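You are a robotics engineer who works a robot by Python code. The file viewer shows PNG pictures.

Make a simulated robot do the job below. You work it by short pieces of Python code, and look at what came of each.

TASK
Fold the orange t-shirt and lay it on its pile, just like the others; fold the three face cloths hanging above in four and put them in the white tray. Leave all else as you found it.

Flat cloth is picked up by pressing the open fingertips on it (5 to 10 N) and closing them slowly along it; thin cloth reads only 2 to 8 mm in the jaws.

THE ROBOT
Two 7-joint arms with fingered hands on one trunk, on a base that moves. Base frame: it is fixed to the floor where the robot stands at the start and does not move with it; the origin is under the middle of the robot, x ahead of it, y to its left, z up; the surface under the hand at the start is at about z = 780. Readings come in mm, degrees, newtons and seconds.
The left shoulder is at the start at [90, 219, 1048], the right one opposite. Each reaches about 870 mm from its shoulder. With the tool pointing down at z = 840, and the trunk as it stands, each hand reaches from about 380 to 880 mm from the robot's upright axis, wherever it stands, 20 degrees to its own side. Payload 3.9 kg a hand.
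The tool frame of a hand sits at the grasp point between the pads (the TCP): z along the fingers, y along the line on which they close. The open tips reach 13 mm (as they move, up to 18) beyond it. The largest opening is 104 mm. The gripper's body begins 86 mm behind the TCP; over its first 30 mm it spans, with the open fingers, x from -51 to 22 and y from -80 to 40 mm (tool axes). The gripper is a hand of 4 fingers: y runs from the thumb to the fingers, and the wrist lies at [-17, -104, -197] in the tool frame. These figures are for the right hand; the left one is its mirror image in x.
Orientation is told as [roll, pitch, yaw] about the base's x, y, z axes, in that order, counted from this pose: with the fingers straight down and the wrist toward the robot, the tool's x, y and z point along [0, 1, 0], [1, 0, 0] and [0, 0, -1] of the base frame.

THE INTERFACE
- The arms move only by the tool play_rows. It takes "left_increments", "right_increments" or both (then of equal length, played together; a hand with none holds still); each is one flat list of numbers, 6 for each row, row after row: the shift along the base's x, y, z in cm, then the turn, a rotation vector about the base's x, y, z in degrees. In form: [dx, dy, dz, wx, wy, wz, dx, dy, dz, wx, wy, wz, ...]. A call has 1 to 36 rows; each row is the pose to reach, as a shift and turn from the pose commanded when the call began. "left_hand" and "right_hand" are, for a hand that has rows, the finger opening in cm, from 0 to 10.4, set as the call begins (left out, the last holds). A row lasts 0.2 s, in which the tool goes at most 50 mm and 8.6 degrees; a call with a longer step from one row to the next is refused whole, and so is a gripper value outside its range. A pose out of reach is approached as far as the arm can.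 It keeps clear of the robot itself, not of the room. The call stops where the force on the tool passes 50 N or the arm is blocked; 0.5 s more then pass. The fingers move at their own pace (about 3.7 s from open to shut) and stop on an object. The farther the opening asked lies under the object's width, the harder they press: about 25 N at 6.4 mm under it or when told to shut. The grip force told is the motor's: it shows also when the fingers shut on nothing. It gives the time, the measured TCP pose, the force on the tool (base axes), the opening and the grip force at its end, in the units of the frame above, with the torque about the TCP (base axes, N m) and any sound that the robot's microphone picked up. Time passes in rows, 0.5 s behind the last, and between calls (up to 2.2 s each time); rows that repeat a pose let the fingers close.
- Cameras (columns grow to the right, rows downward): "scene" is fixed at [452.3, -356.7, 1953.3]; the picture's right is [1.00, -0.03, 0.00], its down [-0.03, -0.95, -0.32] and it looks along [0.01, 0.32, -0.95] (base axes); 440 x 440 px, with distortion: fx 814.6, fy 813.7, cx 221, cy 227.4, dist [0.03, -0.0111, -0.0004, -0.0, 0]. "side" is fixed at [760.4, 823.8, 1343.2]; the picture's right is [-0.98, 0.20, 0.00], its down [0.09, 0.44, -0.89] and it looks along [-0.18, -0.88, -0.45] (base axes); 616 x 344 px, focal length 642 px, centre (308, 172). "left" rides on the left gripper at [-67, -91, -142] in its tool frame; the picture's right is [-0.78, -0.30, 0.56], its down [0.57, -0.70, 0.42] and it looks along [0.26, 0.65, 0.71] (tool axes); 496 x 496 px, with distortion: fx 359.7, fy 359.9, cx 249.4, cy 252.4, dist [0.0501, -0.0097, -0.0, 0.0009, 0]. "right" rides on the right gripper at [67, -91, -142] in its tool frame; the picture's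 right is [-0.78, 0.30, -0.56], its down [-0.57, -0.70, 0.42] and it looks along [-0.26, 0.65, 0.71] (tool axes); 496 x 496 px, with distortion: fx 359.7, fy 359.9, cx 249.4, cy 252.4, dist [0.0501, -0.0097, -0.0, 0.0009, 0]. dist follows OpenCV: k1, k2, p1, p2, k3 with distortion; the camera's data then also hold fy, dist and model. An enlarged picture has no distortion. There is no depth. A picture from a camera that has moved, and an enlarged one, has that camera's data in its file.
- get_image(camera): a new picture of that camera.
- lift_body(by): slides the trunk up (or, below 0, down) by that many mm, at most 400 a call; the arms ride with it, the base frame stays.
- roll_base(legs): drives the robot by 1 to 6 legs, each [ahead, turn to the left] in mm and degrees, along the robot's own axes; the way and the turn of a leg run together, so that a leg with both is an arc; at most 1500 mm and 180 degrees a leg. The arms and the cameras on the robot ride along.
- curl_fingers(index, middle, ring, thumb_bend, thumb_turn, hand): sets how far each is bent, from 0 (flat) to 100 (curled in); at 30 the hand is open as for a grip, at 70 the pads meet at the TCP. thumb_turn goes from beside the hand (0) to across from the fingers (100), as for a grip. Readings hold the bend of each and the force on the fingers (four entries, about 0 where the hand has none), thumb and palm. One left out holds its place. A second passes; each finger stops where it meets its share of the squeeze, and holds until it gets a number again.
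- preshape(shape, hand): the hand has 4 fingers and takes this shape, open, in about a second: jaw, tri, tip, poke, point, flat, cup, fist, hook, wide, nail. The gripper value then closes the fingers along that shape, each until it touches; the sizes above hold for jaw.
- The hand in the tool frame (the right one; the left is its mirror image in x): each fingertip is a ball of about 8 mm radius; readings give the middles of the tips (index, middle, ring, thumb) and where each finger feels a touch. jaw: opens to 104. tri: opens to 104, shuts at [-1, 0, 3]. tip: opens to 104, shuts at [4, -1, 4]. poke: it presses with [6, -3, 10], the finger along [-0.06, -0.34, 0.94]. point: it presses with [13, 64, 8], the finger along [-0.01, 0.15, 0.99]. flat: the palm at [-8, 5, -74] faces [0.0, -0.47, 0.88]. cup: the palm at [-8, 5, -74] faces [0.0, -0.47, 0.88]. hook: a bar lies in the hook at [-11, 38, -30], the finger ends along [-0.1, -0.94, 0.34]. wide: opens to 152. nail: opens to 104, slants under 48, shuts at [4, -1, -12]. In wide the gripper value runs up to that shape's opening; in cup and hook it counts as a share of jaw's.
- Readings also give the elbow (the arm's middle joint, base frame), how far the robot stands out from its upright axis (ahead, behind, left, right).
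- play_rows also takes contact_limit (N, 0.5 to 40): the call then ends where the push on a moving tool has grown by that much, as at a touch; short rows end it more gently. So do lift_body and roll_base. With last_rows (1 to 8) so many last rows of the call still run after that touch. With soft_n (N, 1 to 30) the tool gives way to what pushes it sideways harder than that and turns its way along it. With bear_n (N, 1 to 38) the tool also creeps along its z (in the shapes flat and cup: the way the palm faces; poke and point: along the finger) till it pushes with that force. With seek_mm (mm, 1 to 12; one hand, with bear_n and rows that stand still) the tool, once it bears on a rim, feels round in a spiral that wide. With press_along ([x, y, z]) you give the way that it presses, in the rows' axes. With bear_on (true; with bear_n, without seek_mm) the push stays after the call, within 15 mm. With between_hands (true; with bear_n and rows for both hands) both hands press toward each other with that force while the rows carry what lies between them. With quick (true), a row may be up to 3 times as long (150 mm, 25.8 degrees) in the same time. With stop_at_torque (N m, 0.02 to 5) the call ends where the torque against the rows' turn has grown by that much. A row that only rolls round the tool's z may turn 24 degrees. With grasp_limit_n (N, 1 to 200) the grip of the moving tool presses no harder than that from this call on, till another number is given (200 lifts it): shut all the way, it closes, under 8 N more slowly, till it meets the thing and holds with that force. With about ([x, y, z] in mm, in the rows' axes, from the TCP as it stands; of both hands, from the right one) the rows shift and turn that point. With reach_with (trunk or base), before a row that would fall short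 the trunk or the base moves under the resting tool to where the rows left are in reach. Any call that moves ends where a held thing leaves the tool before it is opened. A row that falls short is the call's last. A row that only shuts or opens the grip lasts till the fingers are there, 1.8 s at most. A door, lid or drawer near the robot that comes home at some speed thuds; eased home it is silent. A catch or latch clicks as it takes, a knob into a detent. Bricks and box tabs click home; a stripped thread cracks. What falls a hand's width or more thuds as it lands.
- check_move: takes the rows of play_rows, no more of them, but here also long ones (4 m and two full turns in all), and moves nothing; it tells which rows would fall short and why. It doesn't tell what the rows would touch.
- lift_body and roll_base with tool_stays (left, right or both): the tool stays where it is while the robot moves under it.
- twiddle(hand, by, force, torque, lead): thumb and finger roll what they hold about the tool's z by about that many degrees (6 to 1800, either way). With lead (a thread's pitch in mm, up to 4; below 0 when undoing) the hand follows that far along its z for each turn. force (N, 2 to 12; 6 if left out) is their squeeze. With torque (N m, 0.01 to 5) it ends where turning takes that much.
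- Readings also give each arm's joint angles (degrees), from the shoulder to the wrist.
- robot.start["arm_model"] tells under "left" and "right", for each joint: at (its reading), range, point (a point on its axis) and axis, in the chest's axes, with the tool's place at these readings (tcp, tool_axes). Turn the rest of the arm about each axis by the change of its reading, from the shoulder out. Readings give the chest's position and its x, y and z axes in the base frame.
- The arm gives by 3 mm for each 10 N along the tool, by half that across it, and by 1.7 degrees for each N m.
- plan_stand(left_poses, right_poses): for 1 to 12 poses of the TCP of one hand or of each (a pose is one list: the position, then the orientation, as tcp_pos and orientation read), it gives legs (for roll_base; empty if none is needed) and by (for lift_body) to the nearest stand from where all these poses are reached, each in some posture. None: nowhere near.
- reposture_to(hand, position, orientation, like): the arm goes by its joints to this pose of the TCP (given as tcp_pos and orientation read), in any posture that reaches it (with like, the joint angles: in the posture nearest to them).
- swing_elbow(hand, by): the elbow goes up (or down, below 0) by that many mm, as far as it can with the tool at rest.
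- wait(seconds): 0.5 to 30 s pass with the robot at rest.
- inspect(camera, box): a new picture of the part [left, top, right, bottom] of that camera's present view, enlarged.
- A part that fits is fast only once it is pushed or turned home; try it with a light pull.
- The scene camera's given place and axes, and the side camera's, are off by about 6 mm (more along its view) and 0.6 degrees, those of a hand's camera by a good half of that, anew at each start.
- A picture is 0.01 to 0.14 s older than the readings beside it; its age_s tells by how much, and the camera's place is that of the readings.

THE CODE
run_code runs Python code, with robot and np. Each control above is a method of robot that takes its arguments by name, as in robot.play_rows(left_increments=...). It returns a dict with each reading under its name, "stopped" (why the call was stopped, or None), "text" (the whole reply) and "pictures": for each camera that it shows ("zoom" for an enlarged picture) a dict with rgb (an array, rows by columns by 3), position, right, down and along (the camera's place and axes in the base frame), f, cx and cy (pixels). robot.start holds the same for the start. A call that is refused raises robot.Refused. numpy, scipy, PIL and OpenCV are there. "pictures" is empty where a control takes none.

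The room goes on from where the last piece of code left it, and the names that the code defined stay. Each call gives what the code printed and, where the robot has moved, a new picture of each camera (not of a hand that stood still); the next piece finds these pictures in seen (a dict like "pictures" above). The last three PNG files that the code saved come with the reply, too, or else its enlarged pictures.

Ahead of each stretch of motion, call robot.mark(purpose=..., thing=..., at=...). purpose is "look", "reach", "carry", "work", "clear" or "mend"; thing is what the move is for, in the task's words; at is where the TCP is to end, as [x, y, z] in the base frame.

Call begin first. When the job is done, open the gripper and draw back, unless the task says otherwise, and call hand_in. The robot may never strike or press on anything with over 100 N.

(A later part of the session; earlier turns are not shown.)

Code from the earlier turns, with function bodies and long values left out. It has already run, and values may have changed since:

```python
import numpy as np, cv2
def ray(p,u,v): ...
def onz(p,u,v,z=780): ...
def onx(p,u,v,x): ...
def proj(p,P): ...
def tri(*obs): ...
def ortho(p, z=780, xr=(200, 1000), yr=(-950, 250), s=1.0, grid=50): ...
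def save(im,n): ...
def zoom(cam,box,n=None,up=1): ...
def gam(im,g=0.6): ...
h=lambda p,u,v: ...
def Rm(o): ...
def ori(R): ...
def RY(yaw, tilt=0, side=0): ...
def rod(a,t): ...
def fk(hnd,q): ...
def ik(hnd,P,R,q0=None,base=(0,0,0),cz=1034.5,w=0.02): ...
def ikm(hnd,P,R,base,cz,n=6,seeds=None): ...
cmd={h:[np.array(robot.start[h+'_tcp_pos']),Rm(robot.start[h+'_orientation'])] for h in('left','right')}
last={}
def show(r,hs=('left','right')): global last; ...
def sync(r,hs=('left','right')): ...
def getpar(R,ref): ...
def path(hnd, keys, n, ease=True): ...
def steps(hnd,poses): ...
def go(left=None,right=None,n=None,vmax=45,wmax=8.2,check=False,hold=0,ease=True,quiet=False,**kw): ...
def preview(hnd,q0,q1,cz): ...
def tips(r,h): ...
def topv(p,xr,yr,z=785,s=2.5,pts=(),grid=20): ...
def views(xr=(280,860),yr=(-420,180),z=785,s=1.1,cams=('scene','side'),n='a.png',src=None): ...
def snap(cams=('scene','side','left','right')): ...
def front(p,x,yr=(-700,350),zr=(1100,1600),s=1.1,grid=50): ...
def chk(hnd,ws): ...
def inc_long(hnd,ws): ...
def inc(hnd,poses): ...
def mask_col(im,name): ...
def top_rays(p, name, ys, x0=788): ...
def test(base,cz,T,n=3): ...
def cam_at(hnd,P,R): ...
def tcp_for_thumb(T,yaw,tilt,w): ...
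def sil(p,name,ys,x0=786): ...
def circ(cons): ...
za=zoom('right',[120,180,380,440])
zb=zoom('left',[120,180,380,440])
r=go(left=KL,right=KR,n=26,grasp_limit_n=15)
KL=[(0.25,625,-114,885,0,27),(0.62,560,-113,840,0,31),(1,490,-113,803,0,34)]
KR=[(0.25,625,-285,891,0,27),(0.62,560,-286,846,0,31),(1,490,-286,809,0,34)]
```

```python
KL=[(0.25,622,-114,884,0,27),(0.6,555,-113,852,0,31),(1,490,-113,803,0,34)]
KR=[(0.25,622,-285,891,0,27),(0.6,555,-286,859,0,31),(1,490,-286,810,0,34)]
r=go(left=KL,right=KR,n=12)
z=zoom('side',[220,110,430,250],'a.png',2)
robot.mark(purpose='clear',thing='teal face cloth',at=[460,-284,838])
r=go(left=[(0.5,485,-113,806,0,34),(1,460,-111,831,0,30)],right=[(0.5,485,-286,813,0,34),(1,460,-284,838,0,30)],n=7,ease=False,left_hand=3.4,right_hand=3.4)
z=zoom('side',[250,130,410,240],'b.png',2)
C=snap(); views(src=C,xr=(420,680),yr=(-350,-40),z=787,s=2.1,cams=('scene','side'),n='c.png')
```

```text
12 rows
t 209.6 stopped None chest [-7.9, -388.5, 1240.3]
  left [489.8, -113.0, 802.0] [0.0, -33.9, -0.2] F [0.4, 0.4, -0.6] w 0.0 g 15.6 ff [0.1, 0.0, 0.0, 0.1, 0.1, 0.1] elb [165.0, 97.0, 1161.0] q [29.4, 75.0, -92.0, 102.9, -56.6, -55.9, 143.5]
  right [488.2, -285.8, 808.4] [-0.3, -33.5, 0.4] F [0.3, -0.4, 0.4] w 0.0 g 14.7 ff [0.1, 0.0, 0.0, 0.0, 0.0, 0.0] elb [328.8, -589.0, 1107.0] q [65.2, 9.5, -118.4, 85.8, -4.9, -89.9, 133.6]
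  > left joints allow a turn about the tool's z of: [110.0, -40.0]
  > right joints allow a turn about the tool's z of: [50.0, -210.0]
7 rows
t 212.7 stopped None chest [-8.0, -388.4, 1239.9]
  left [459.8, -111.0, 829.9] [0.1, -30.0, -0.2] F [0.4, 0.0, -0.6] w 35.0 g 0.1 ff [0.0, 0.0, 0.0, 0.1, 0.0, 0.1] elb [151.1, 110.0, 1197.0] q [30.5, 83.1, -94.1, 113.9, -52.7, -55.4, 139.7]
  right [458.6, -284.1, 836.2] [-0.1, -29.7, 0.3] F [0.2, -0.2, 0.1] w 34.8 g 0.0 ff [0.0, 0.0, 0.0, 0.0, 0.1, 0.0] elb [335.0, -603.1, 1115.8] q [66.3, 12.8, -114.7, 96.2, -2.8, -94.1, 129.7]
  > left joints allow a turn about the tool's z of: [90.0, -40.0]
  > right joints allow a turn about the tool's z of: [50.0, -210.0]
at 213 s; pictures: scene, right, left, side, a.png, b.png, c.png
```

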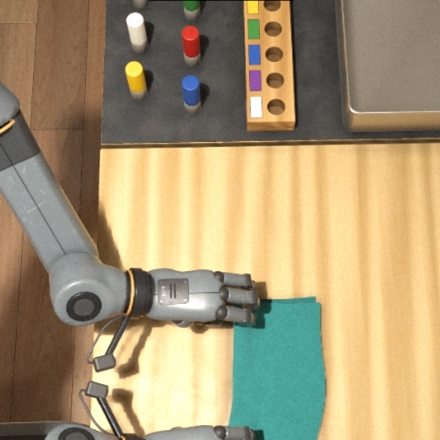

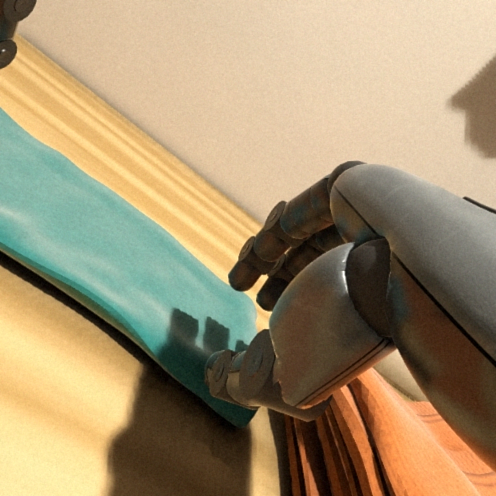

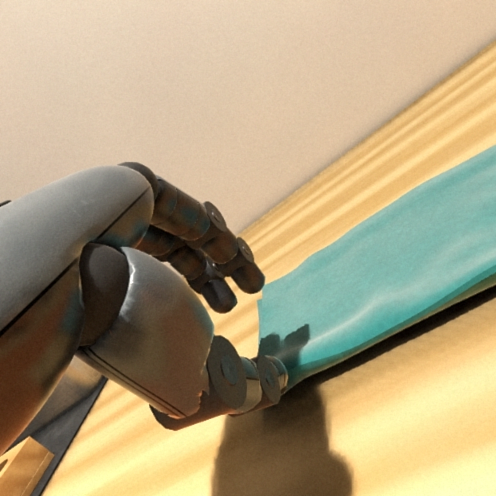

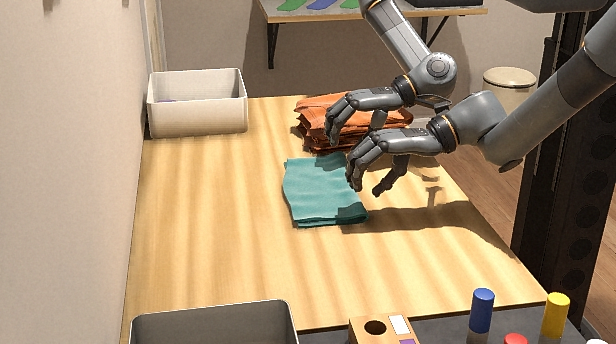

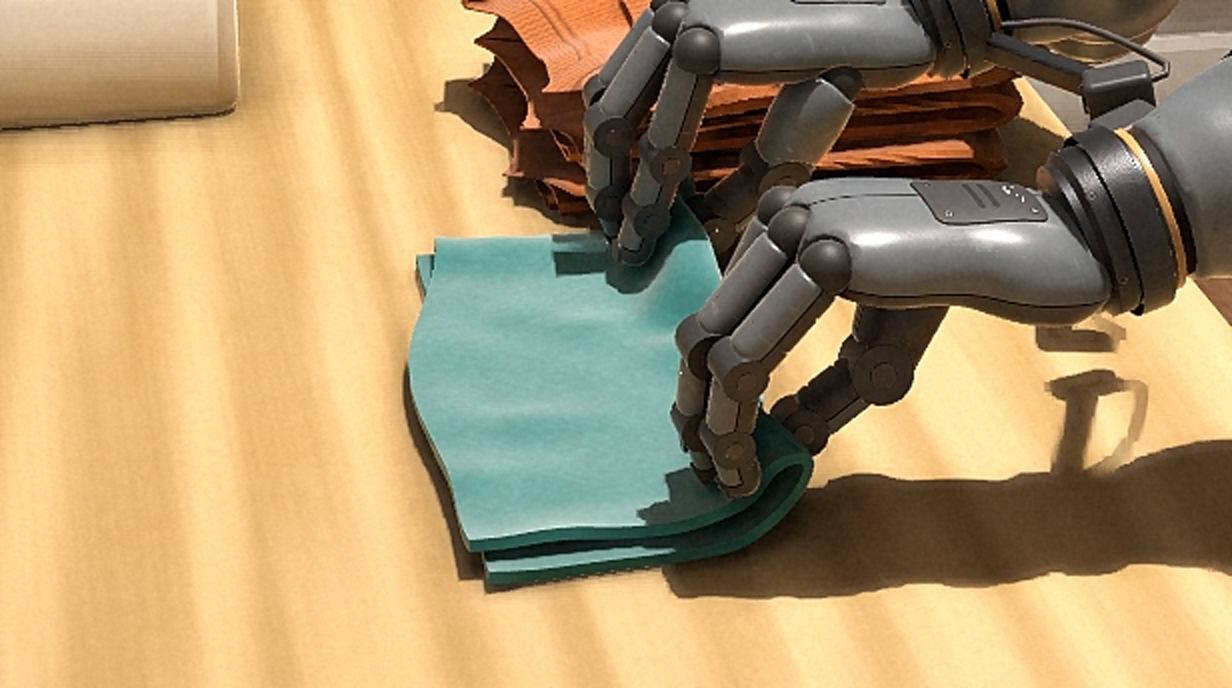

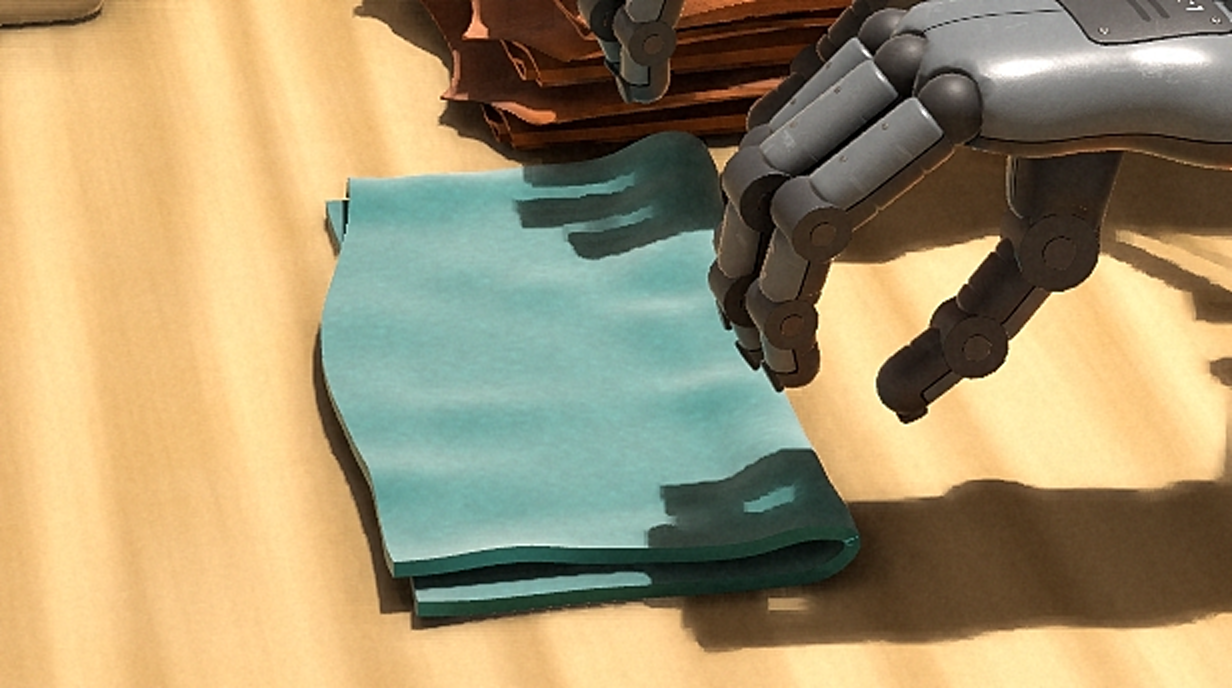

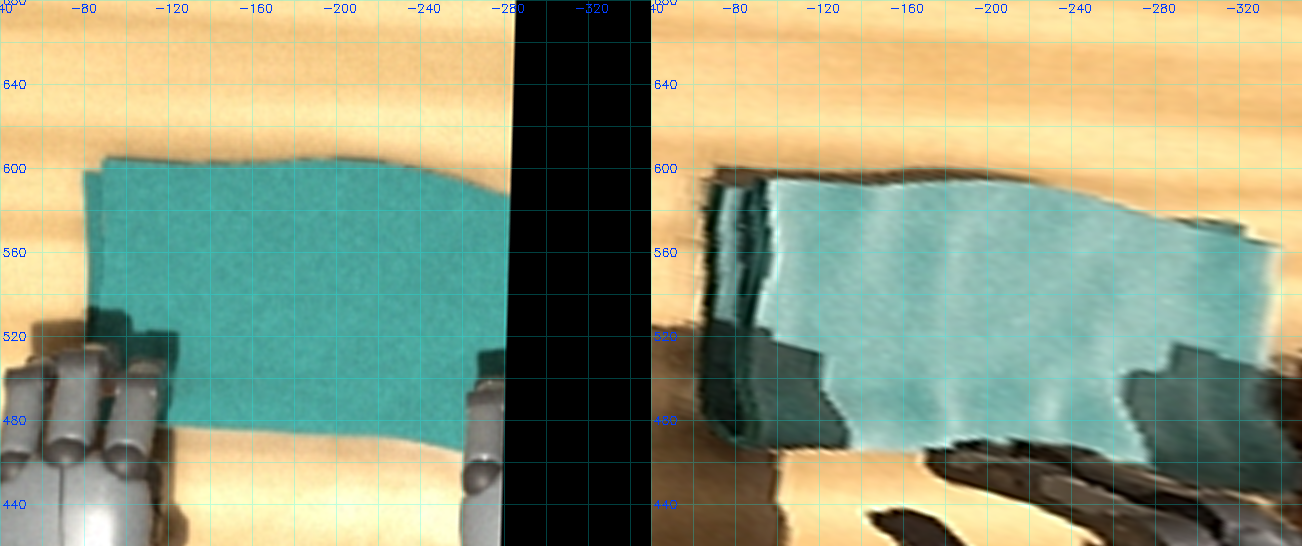

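```python
S=snap()
save(np.hstack([cv2.resize(S['scene']['rgb'],(688,688)),cv2.resize(S['side']['rgb'],(1232,688))]),'a.png')
views(xr=(400,680),yr=(-380,-20),z=787,s=2.2,cams=('scene','side'),n='b.png',src=S)
save(np.hstack([S['left']['rgb'],S['right']['rgb']]),'c.png')
print(last['text'])
```

```text
t: 212.7
left_tcp_pos: [459.8, -111.0, 829.9]
left_orientation: [0.1, -30.0, -0.2]
left_ft_force: [0.4, 0.0, -0.6]
left_moment: [-0.03, -0.06, -0.03]
left_width: 35.0
left_gripper_force: 0.1
left_shape: jaw
left_bend: [57.0, 57.0, 57.0, 56.0, 100.0]
left_finger forces: [0.0, 0.0, 0.0, 0.1, 0.0, 0.1]
left_fingertips: [[-8.8, 25.2, 4.3], [10.9, 25.3, 3.9], [32.0, 24.1, 0.0], [-0.1, -25.9, 3.0]]
left_joint angles: [30.5, 83.1, -94.1, 113.9, -52.7, -55.4, 139.7]
left_elbow: [151.1, 110.0, 1197.0]
right_tcp_pos: [458.6, -284.1, 836.2]
right_orientation: [-0.1, -29.7, 0.3]
right_ft_force: [0.2, -0.2, 0.1]
right_moment: [0.02, 0.03, 0.04]
right_width: 34.8
right_gripper_force: 0.0
right_shape: jaw
right_bend: [57.0, 57.0, 57.0, 56.0, 100.0]
right_finger forces: [0.0, 0.0, 0.0, 0.0, 0.1, 0.0]
right_fingertips: [[8.9, 24.5, 4.3], [-11.3, 24.4, 4.1], [-32.2, 25.4, 0.0], [0.1, -25.5, 3.1]]
right_joint angles: [66.3, 12.8, -114.7, 96.2, -2.8, -94.1, 129.7]
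right_elbow: [335.0, -603.1, 1115.8]
left joints allow a turn about the tool's z of: [90.0, -40.0]
right joints allow a turn about the tool's z of: [50.0, -210.0]
trunk travel left (down, up): [-694.0, 246.0]
robot x, y, heading: [-9.2, -392.0, -0.9]
stands out: [510.0, 240.0, 570.0, 290.0]
chest position: [-8.0, -388.4, 1239.9]
chest axes: [[0.9999, -0.0129, 0.0], [0.0129, 0.9999, -0.0001], [0.0, 0.0001, 1.0]]
at 213 s; pictures: a.png, b.png, c.png
```

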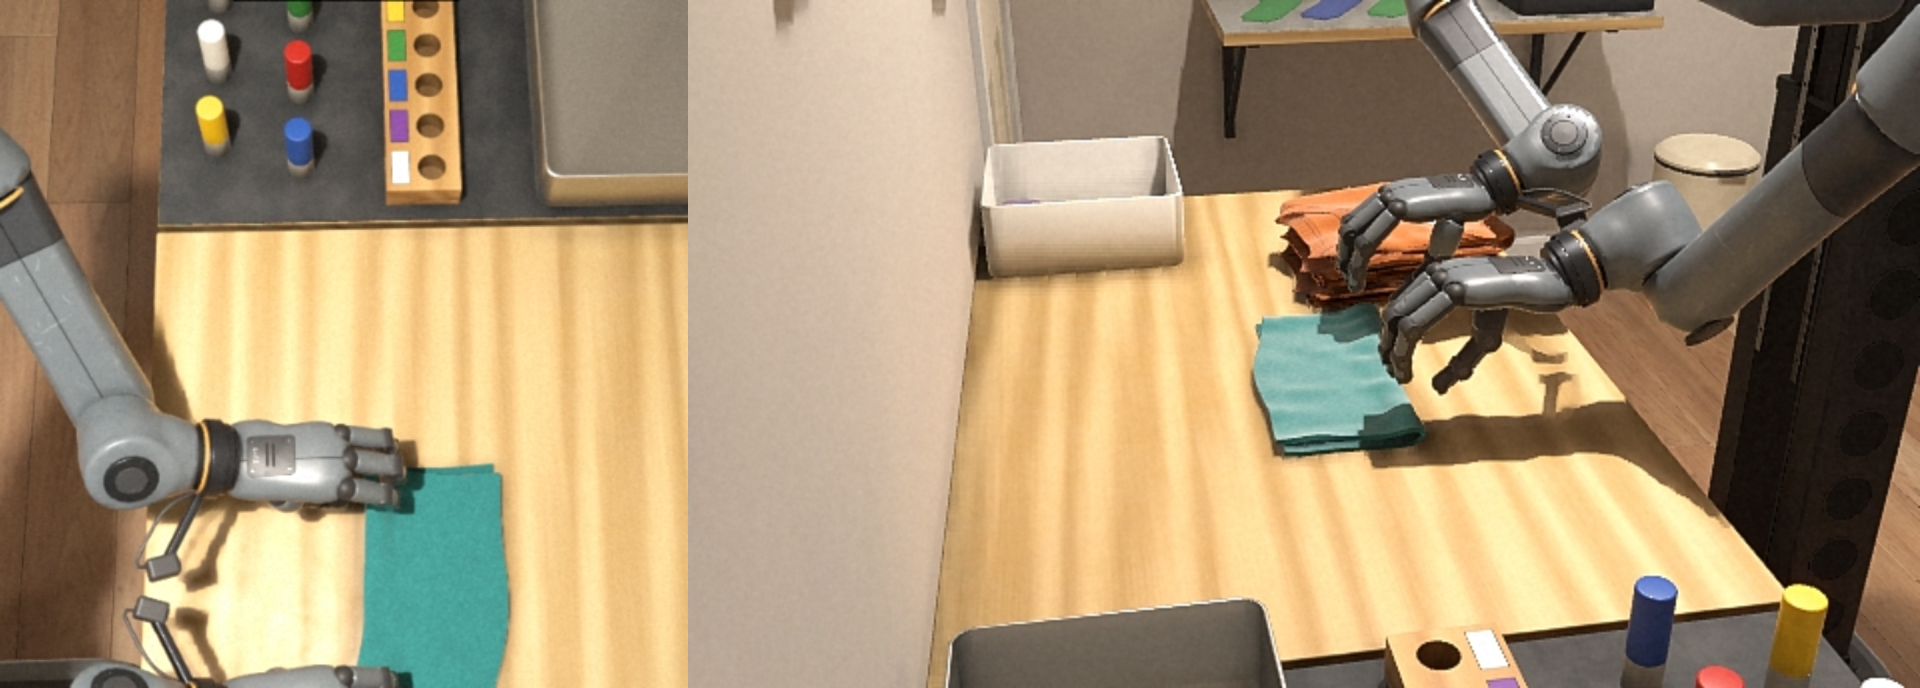

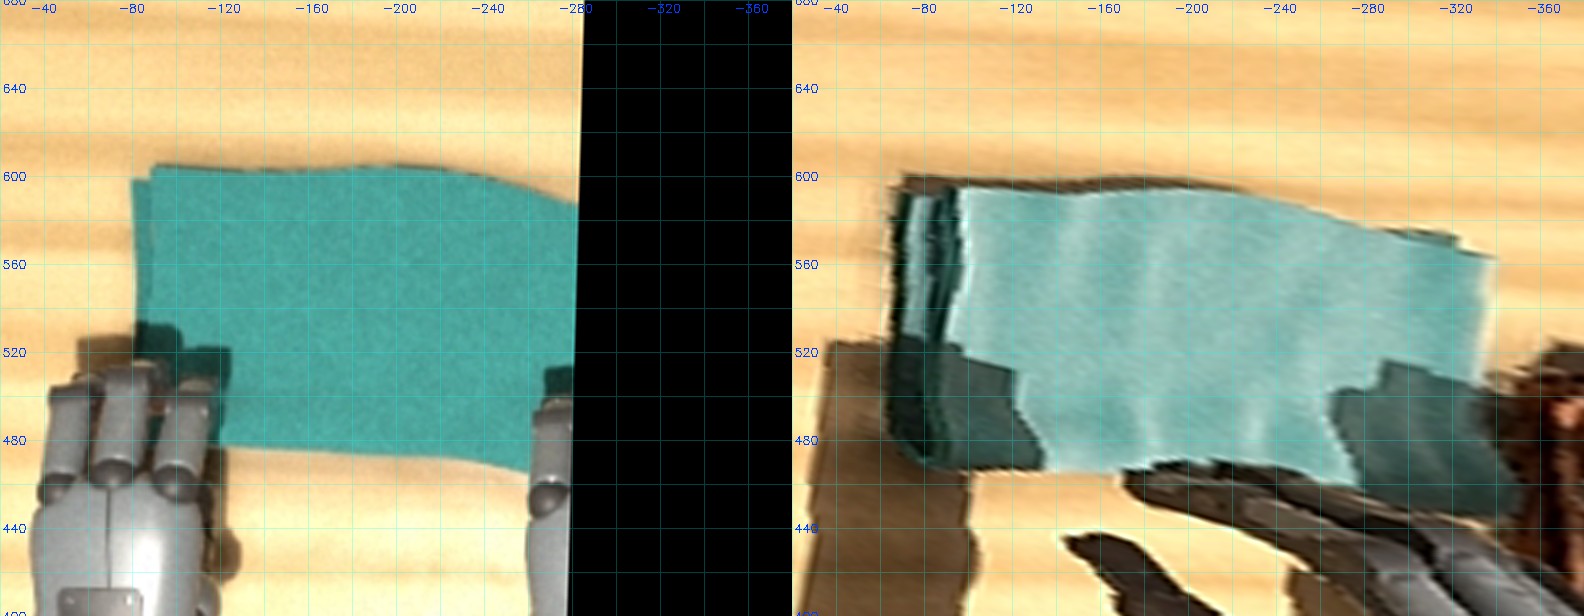

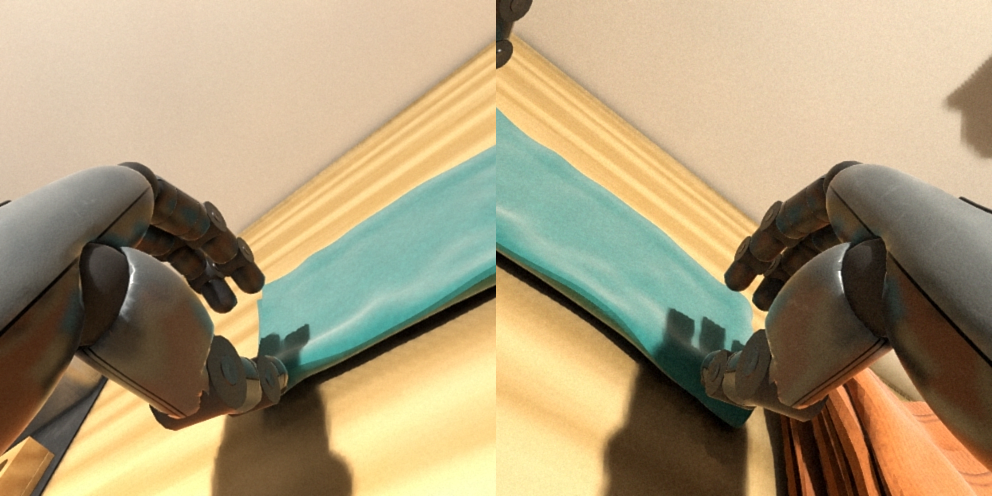

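```python
a=ortho(S['left'],789,(420,640),(-360,-50),2.6,20); b=ortho(S['right'],795,(420,640),(-360,-50),2.6,20)
save(np.hstack([a,b]),'a.png')
z=zoom('side',[270,140,390,240],'b.png',2)
```

```text
at 213 s; pictures: a.png, b.png
```

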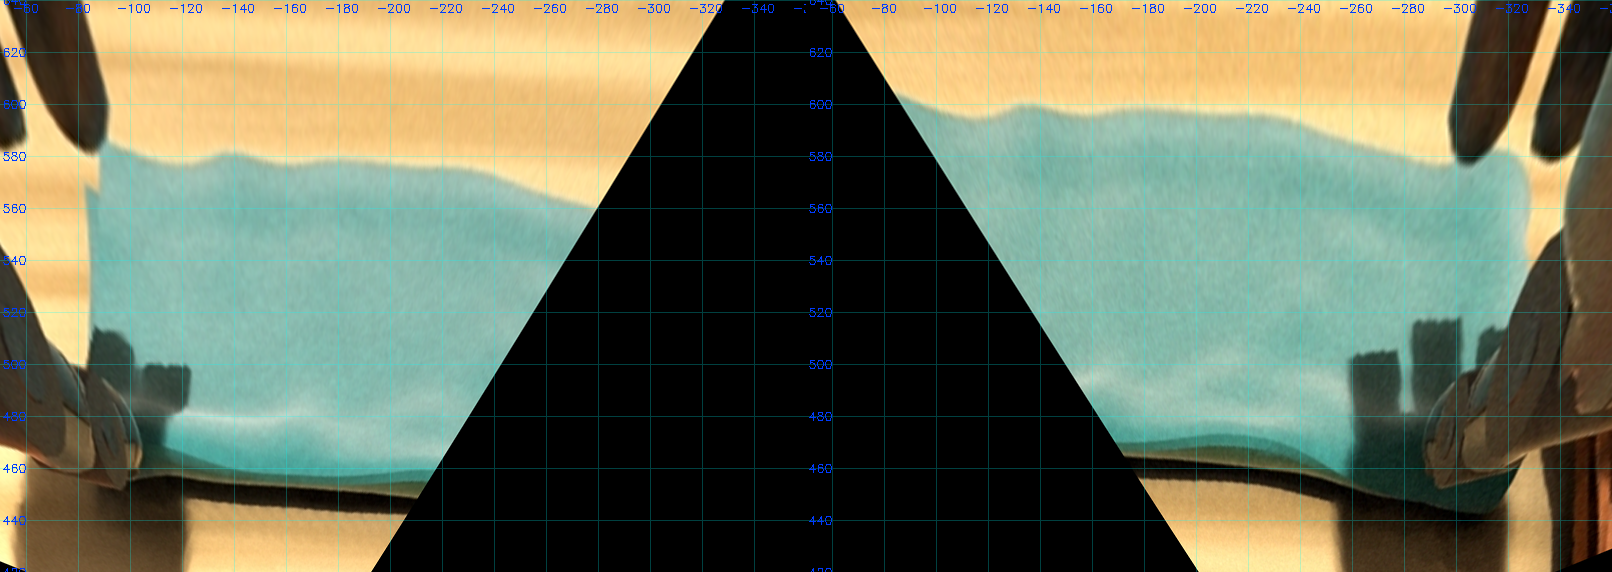

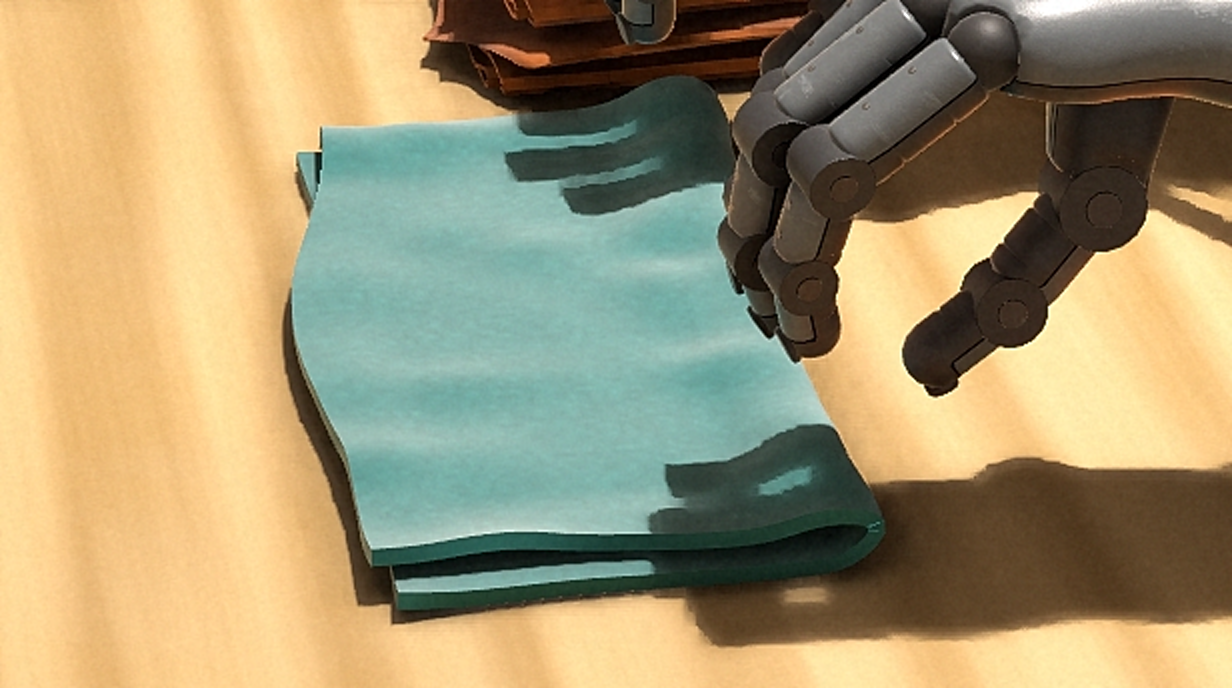

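```python
robot.mark(purpose='reach',thing='teal face cloth',at=[528,-215,808])
r=go(left=[(0.45,460,-90,915,0,32),(1,480,-90,1010,0,33)],
     right=[(0.45,490,-255,868,38,17),(0.8,522,-221,850,80,3),(1,528,-215,828,90,0)],n=14,right_hand=5.4,left_hand=4.6)
```

```text
23 rows
t 217.7 stopped None chest [-7.8, -388.4, 1240.7]
  left [479.7, -90.4, 1008.7] [0.0, -32.8, 0.0] F [0.2, 0.3, -0.3] w 45.6 g 0.0 ff [0.1, 0.0, 0.0, 0.1, 0.0, 0.0] elb [86.0, 110.0, 1329.0] q [37.3, 112.2, -84.0, 136.9, -40.7, -44.2, 136.1]
  right [526.6, -215.0, 825.4] [0.1, 0.4, 90.3] F [-0.3, -0.1, 0.2] w 51.6 g 0.2 ff [0.1, 0.1, 0.0, 0.1, 0.0, 0.0] elb [359.8, -546.1, 1209.9] q [87.8, 6.6, -127.4, 52.4, 1.4, 28.5, 92.6]
  > left joints allow a turn about the tool's z of: [30.0, -30.0]
  > right joints allow a turn about the tool's z of: [50.0, -20.0]
at 218 s; pictures: scene, right, left, side
```

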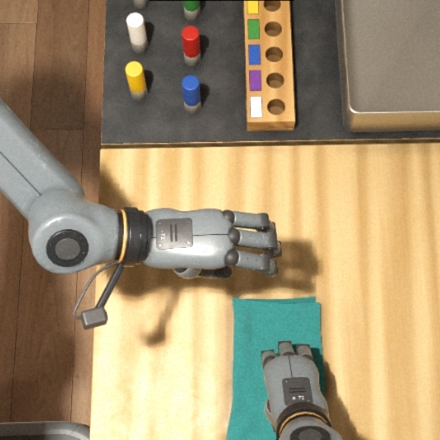

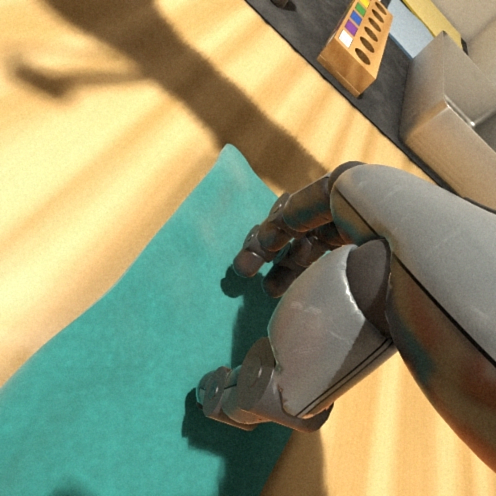

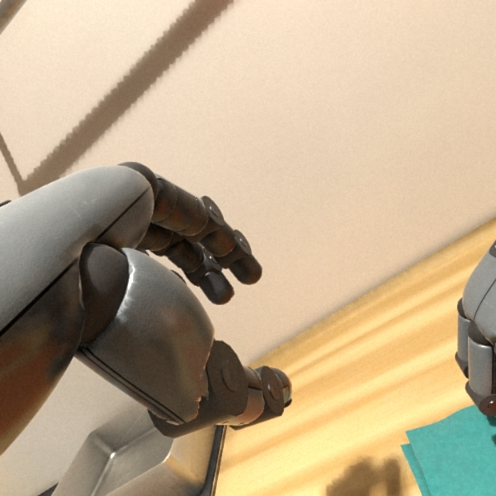

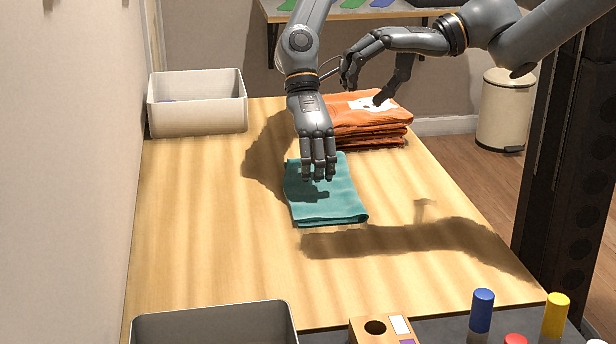

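```python
T=tips(r,'right'); print(T)
save(topv(seen['right'],(430,630),(-350,-60),z=792,s=3,pts=T),'a.png')
```

```text
[[ 516.4 -180.1  820.6]
 [ 537.1 -180.   821.6]
 [ 559.1 -180.6  824.9]
 [ 525.9 -250.7  823.1]]
at 218 s; pictures: a.png
```

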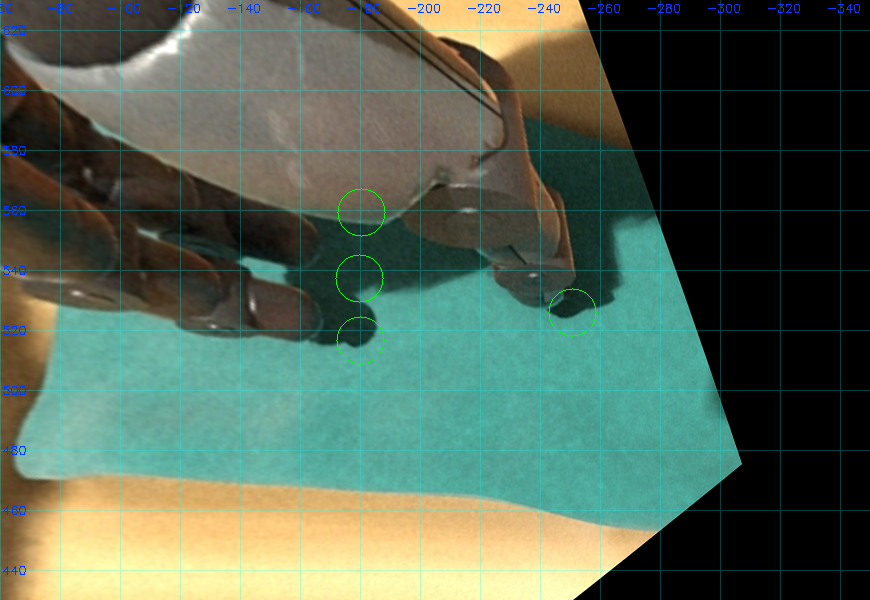

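```python
r=go(right=[(1,528,-215,808,90,0)],n=2,hold=5,bear_n=8)
robot.mark(purpose='work',thing='teal face cloth',at=[528,-215,803])
print(cmd['right'][0])
r=robot.play_rows(right_increments=[0]*6*11,right_hand=0,bear_n=8,grasp_limit_n=15); sync(r,['right']); show(r,['right'])
z=zoom('side',[260,130,390,240],'b.png',2)
```

```text
2 rows
t 219.6 stopped None chest [-9.2, -388.6, 1240.6]
  right [527.1, -214.3, 800.1] [0.0, 0.0, 90.2] F [-1.1, 0.0, 8.8] w 54.2 g 0.1 ff [0.0, 0.0, 0.1, 0.1, 0.0, 0.0] elb [352.2, -539.0, 1183.1] q [83.2, 3.7, -128.0, 46.1, 2.1, 29.6, 90.2]
  > right joints allow a turn about the tool's z of: [60.0, -10.0]
[ 527.1 -214.3  800.1]
t 224.6 stopped None chest [-9.1, -388.5, 1240.6]
  right [527.2, -213.5, 801.1] [0.0, 0.2, 90.2] F [-0.9, 1.1, 8.2] w 0.0 g 15.4 ff [0.0, 0.1, 0.1, 0.0, 0.0, 0.0] elb [352.0, -538.0, 1184.0] q [83.6, 3.5, -128.3, 46.1, 2.1, 29.7, 90.7]
  > right joints allow a turn about the tool's z of: [60.0, -10.0]
at 225 s; pictures: scene, right, side, b.png
```

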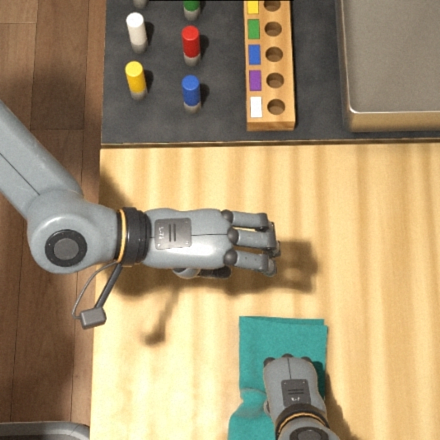

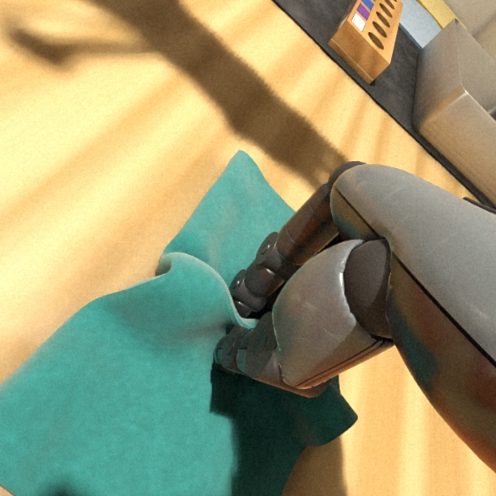

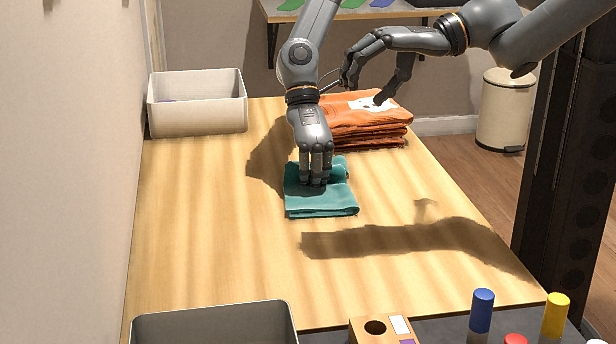

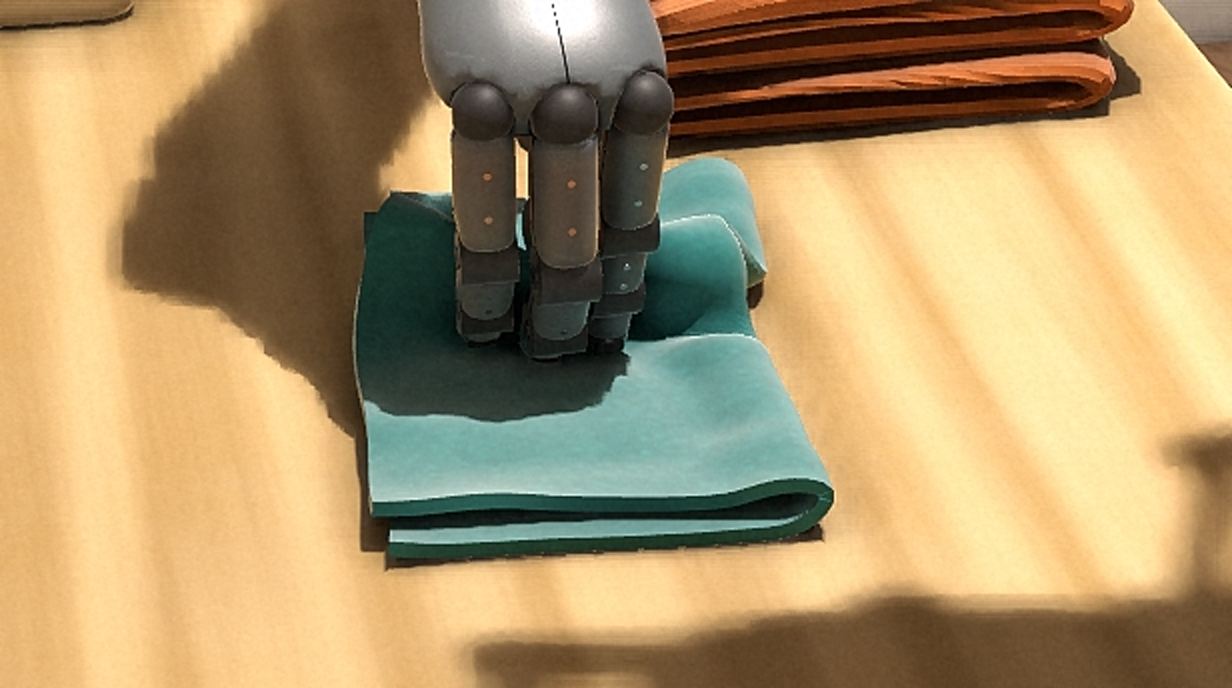

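```python
robot.mark(purpose='work',thing='teal face cloth',at=[528,-222,955])
r=go(right=[(0.3,527,-214,835,90,0),(1,528,-222,955,88,0)],n=11)
z=zoom('side',[250,80,390,230],'b.png',2)
```

```text
11 rows
t 227.3 stopped None chest [-7.8, -388.2, 1240.6]
  right [527.5, -223.2, 951.0] [0.1, 0.2, 88.2] F [0.0, 0.0, -0.2] w 0.0 g 14.7 ff [0.0, 0.1, 0.0, 0.0, 0.1, 0.0] elb [364.0, -573.8, 1315.9] q [105.1, 18.5, -125.1, 71.0, -0.3, 28.3, 102.7]
  > right joints allow a turn about the tool's z of: [40.0, -50.0]
at 227 s; pictures: scene, right, side, b.png
```

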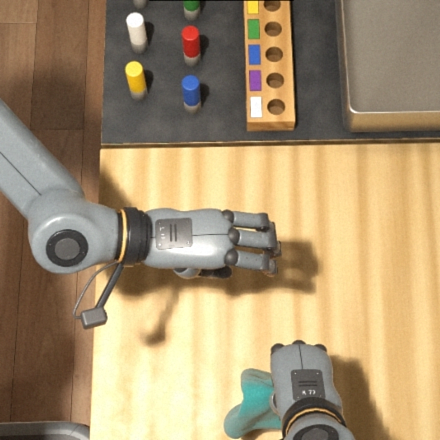

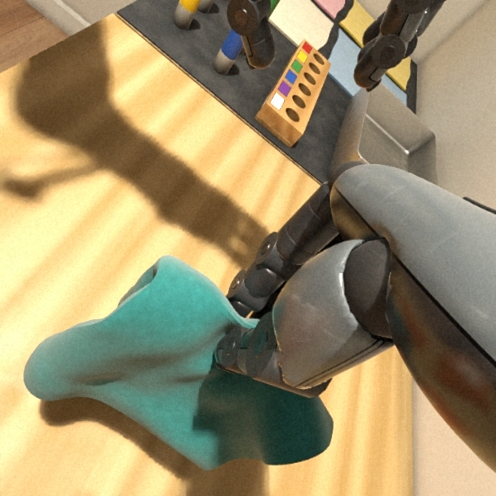

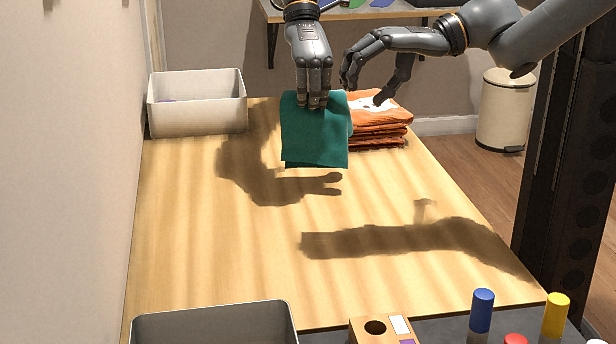

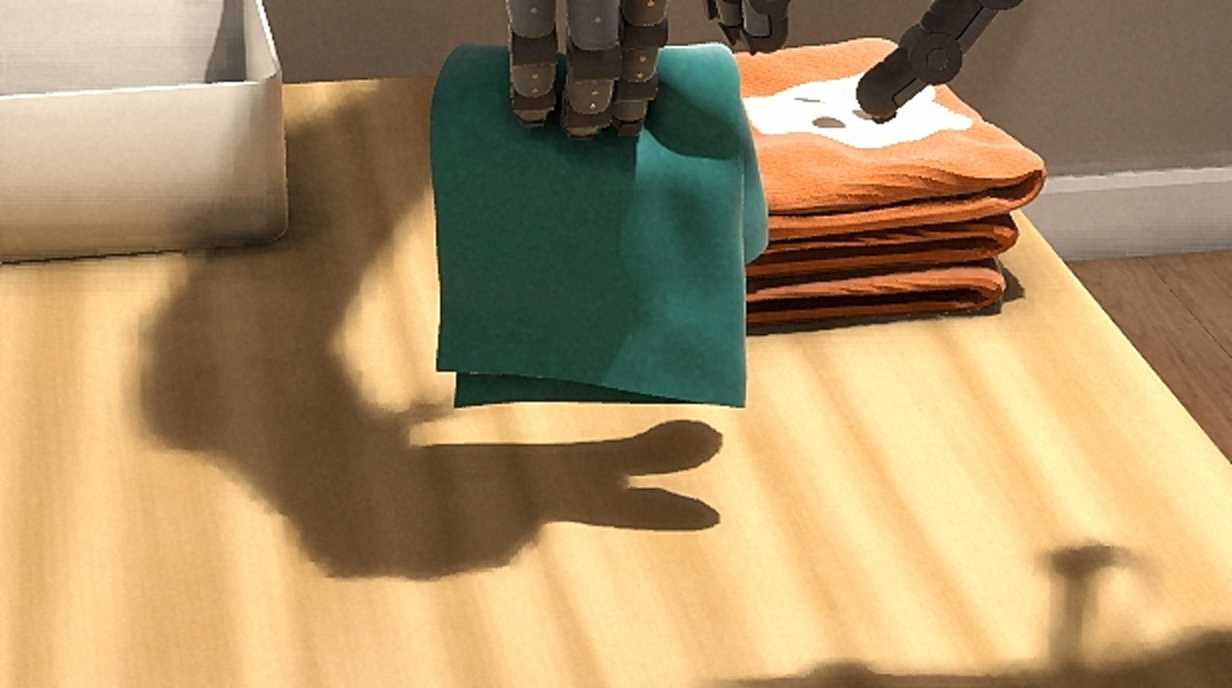

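```python
robot.mark(purpose='carry',thing='teal face cloth',at=[776,-598,838])
r=go(right=[(0.25,540,-295,1003,68,1),(0.65,552,-480,1015,26,3),(1,568,-600,980,-1,4)],n=18)
z=zoom('side',[130,10,310,140],'b.png',2)
```

```text
18 rows
t 231.3 stopped None chest [-7.7, -388.5, 1241.0]
  right [567.7, -601.7, 975.7] [0.0, -3.8, -0.9] F [0.1, 0.2, 0.0] w 0.0 g 15.1 ff [0.1, 0.0, 0.1, 0.0, 0.1, 0.0] elb [246.8, -820.9, 1364.0] q [106.7, 75.1, -133.6, 123.0, 29.8, -39.0, 105.6]
  > right joints allow a turn about the tool's z of: [110.0, -40.0]
at 231 s; pictures: scene, right, side, b.png
```

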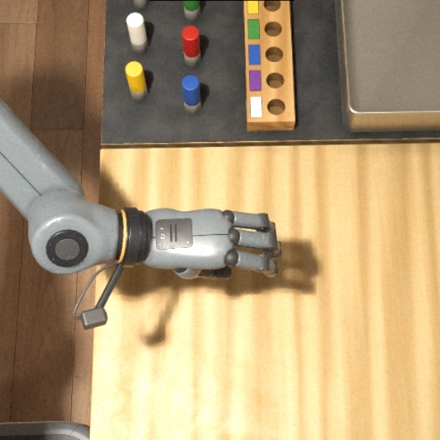

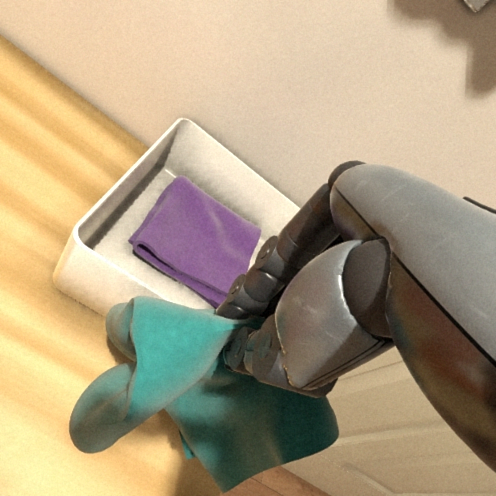

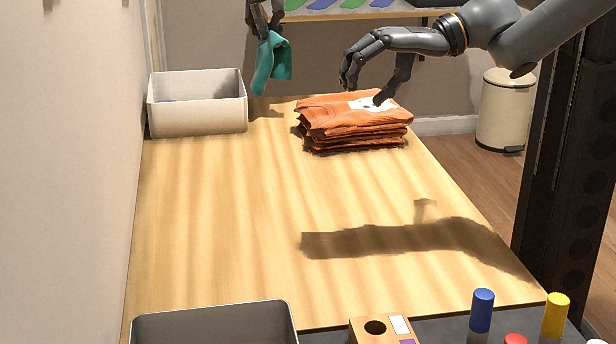

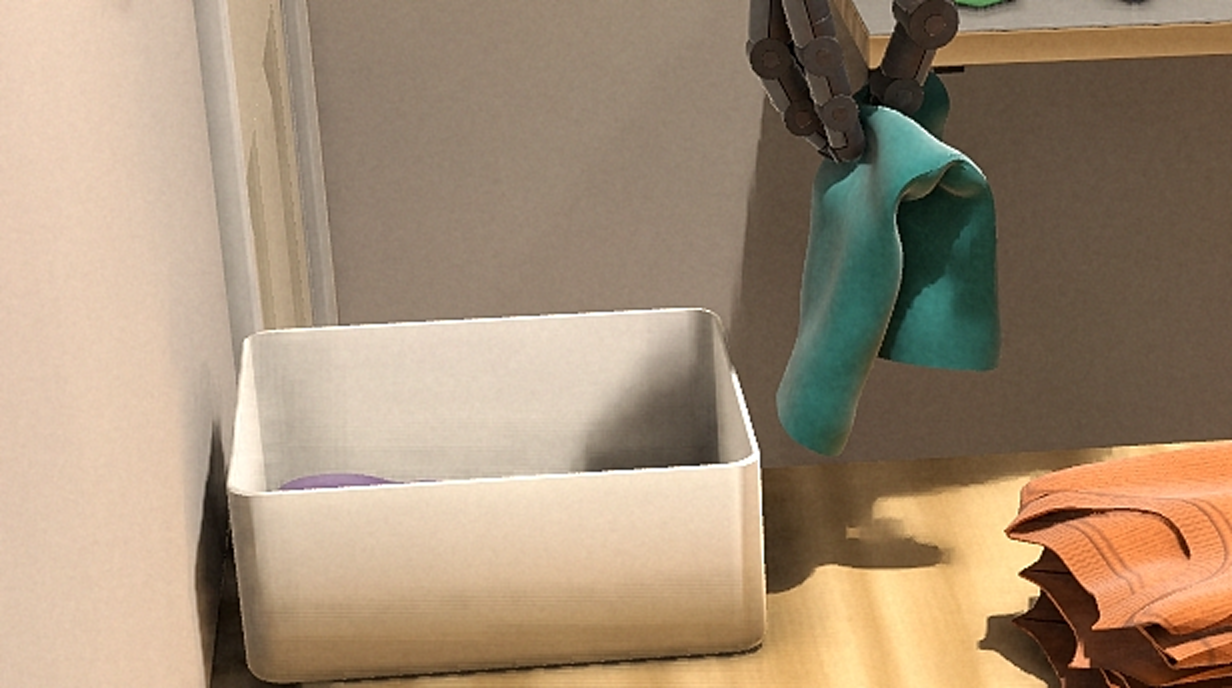

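```python
R_=seen['right']
zr=zoom('right',[20,250,360,496],'a.png',2)
print(tri([h(z,990,365),(R_,85,445)]) if False else '')
save(np.hstack([ortho(R_,868,(560,880),(-740,-460),2.2,20),ortho(R_,803,(560,880),(-740,-460),2.2,20)]),'c.png')
```

```text
at 232 s; pictures: a.png, c.png
```

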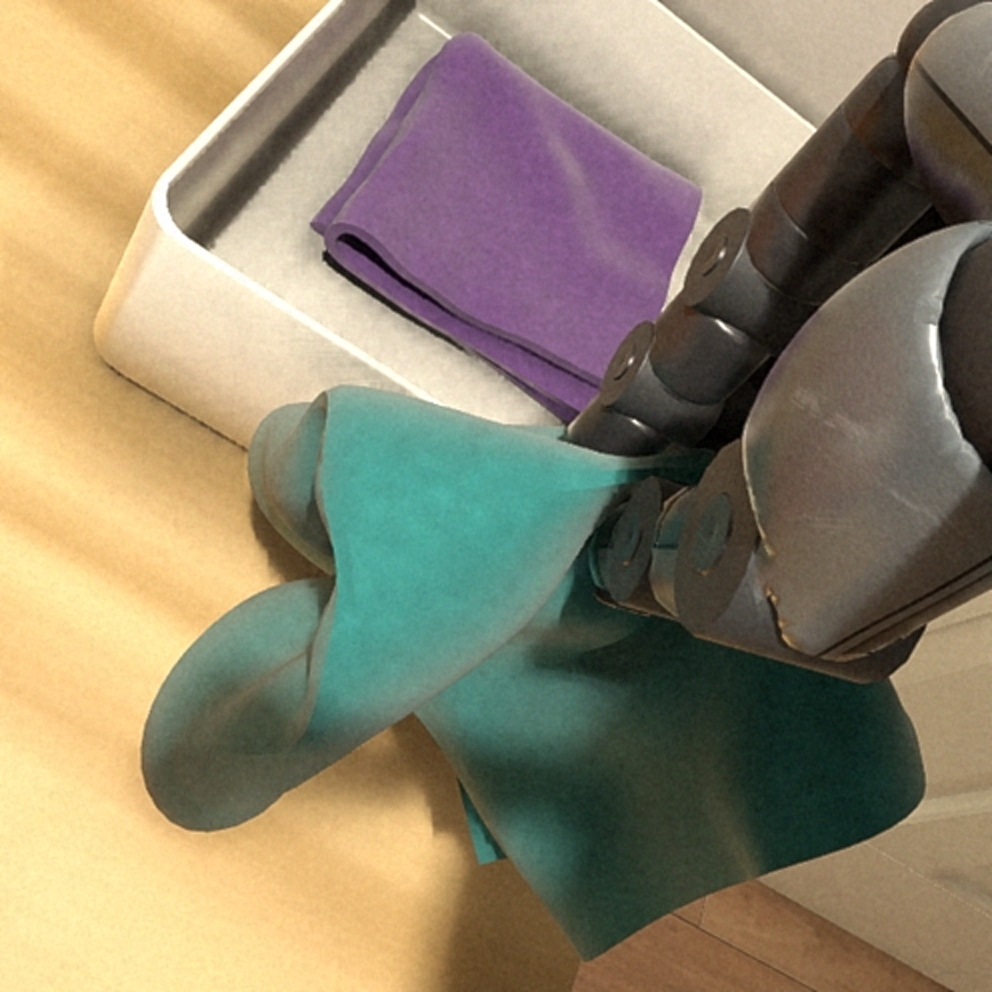

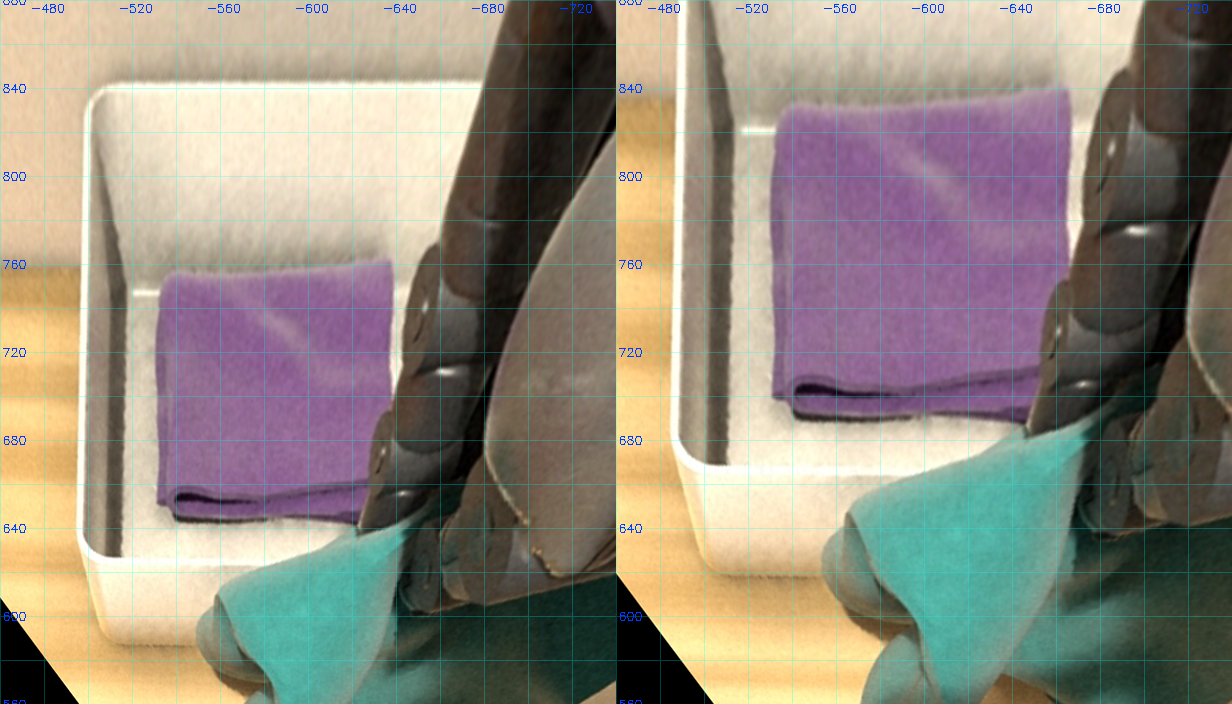

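```python
print('finger flap bottom',tri(h(z,818,445),h(zr,285,480)))
print('thumb flap bottom',tri(h(z,988,362),h(zr,200,790)))
print('apex fold side',tri(h(z,900,190),h(zr,330,395)))
for P in [(568,-540,850),(568,-540,830),(568,-540,870)]:
    print(P,proj(z,np.array([P],float))*2+.5)
chk('right',[(655,-600,958,-1,4),(715,-600,935,-1,4),(750,-600,910,-1,3),(770,-600,878,-1,3),(778,-600,848,-1,2)])
```

```text
finger flap bottom (array([ 591.3, -562.8,  848.5]), [2.0, 2.0])
thumb flap bottom (array([ 515.1, -575.7,  876.4]), [2.9, 2.9])
apex fold side (array([ 554.1, -548.8,  961.9]), [1.1, 1.1])
(568, -540, 850) [[875.1 453.6]]
(568, -540, 830) [[876.3 497.7]]
(568, -540, 870) [[873.8 408.9]]
every row is in reach
at 232 s; pictures: scene, side
```

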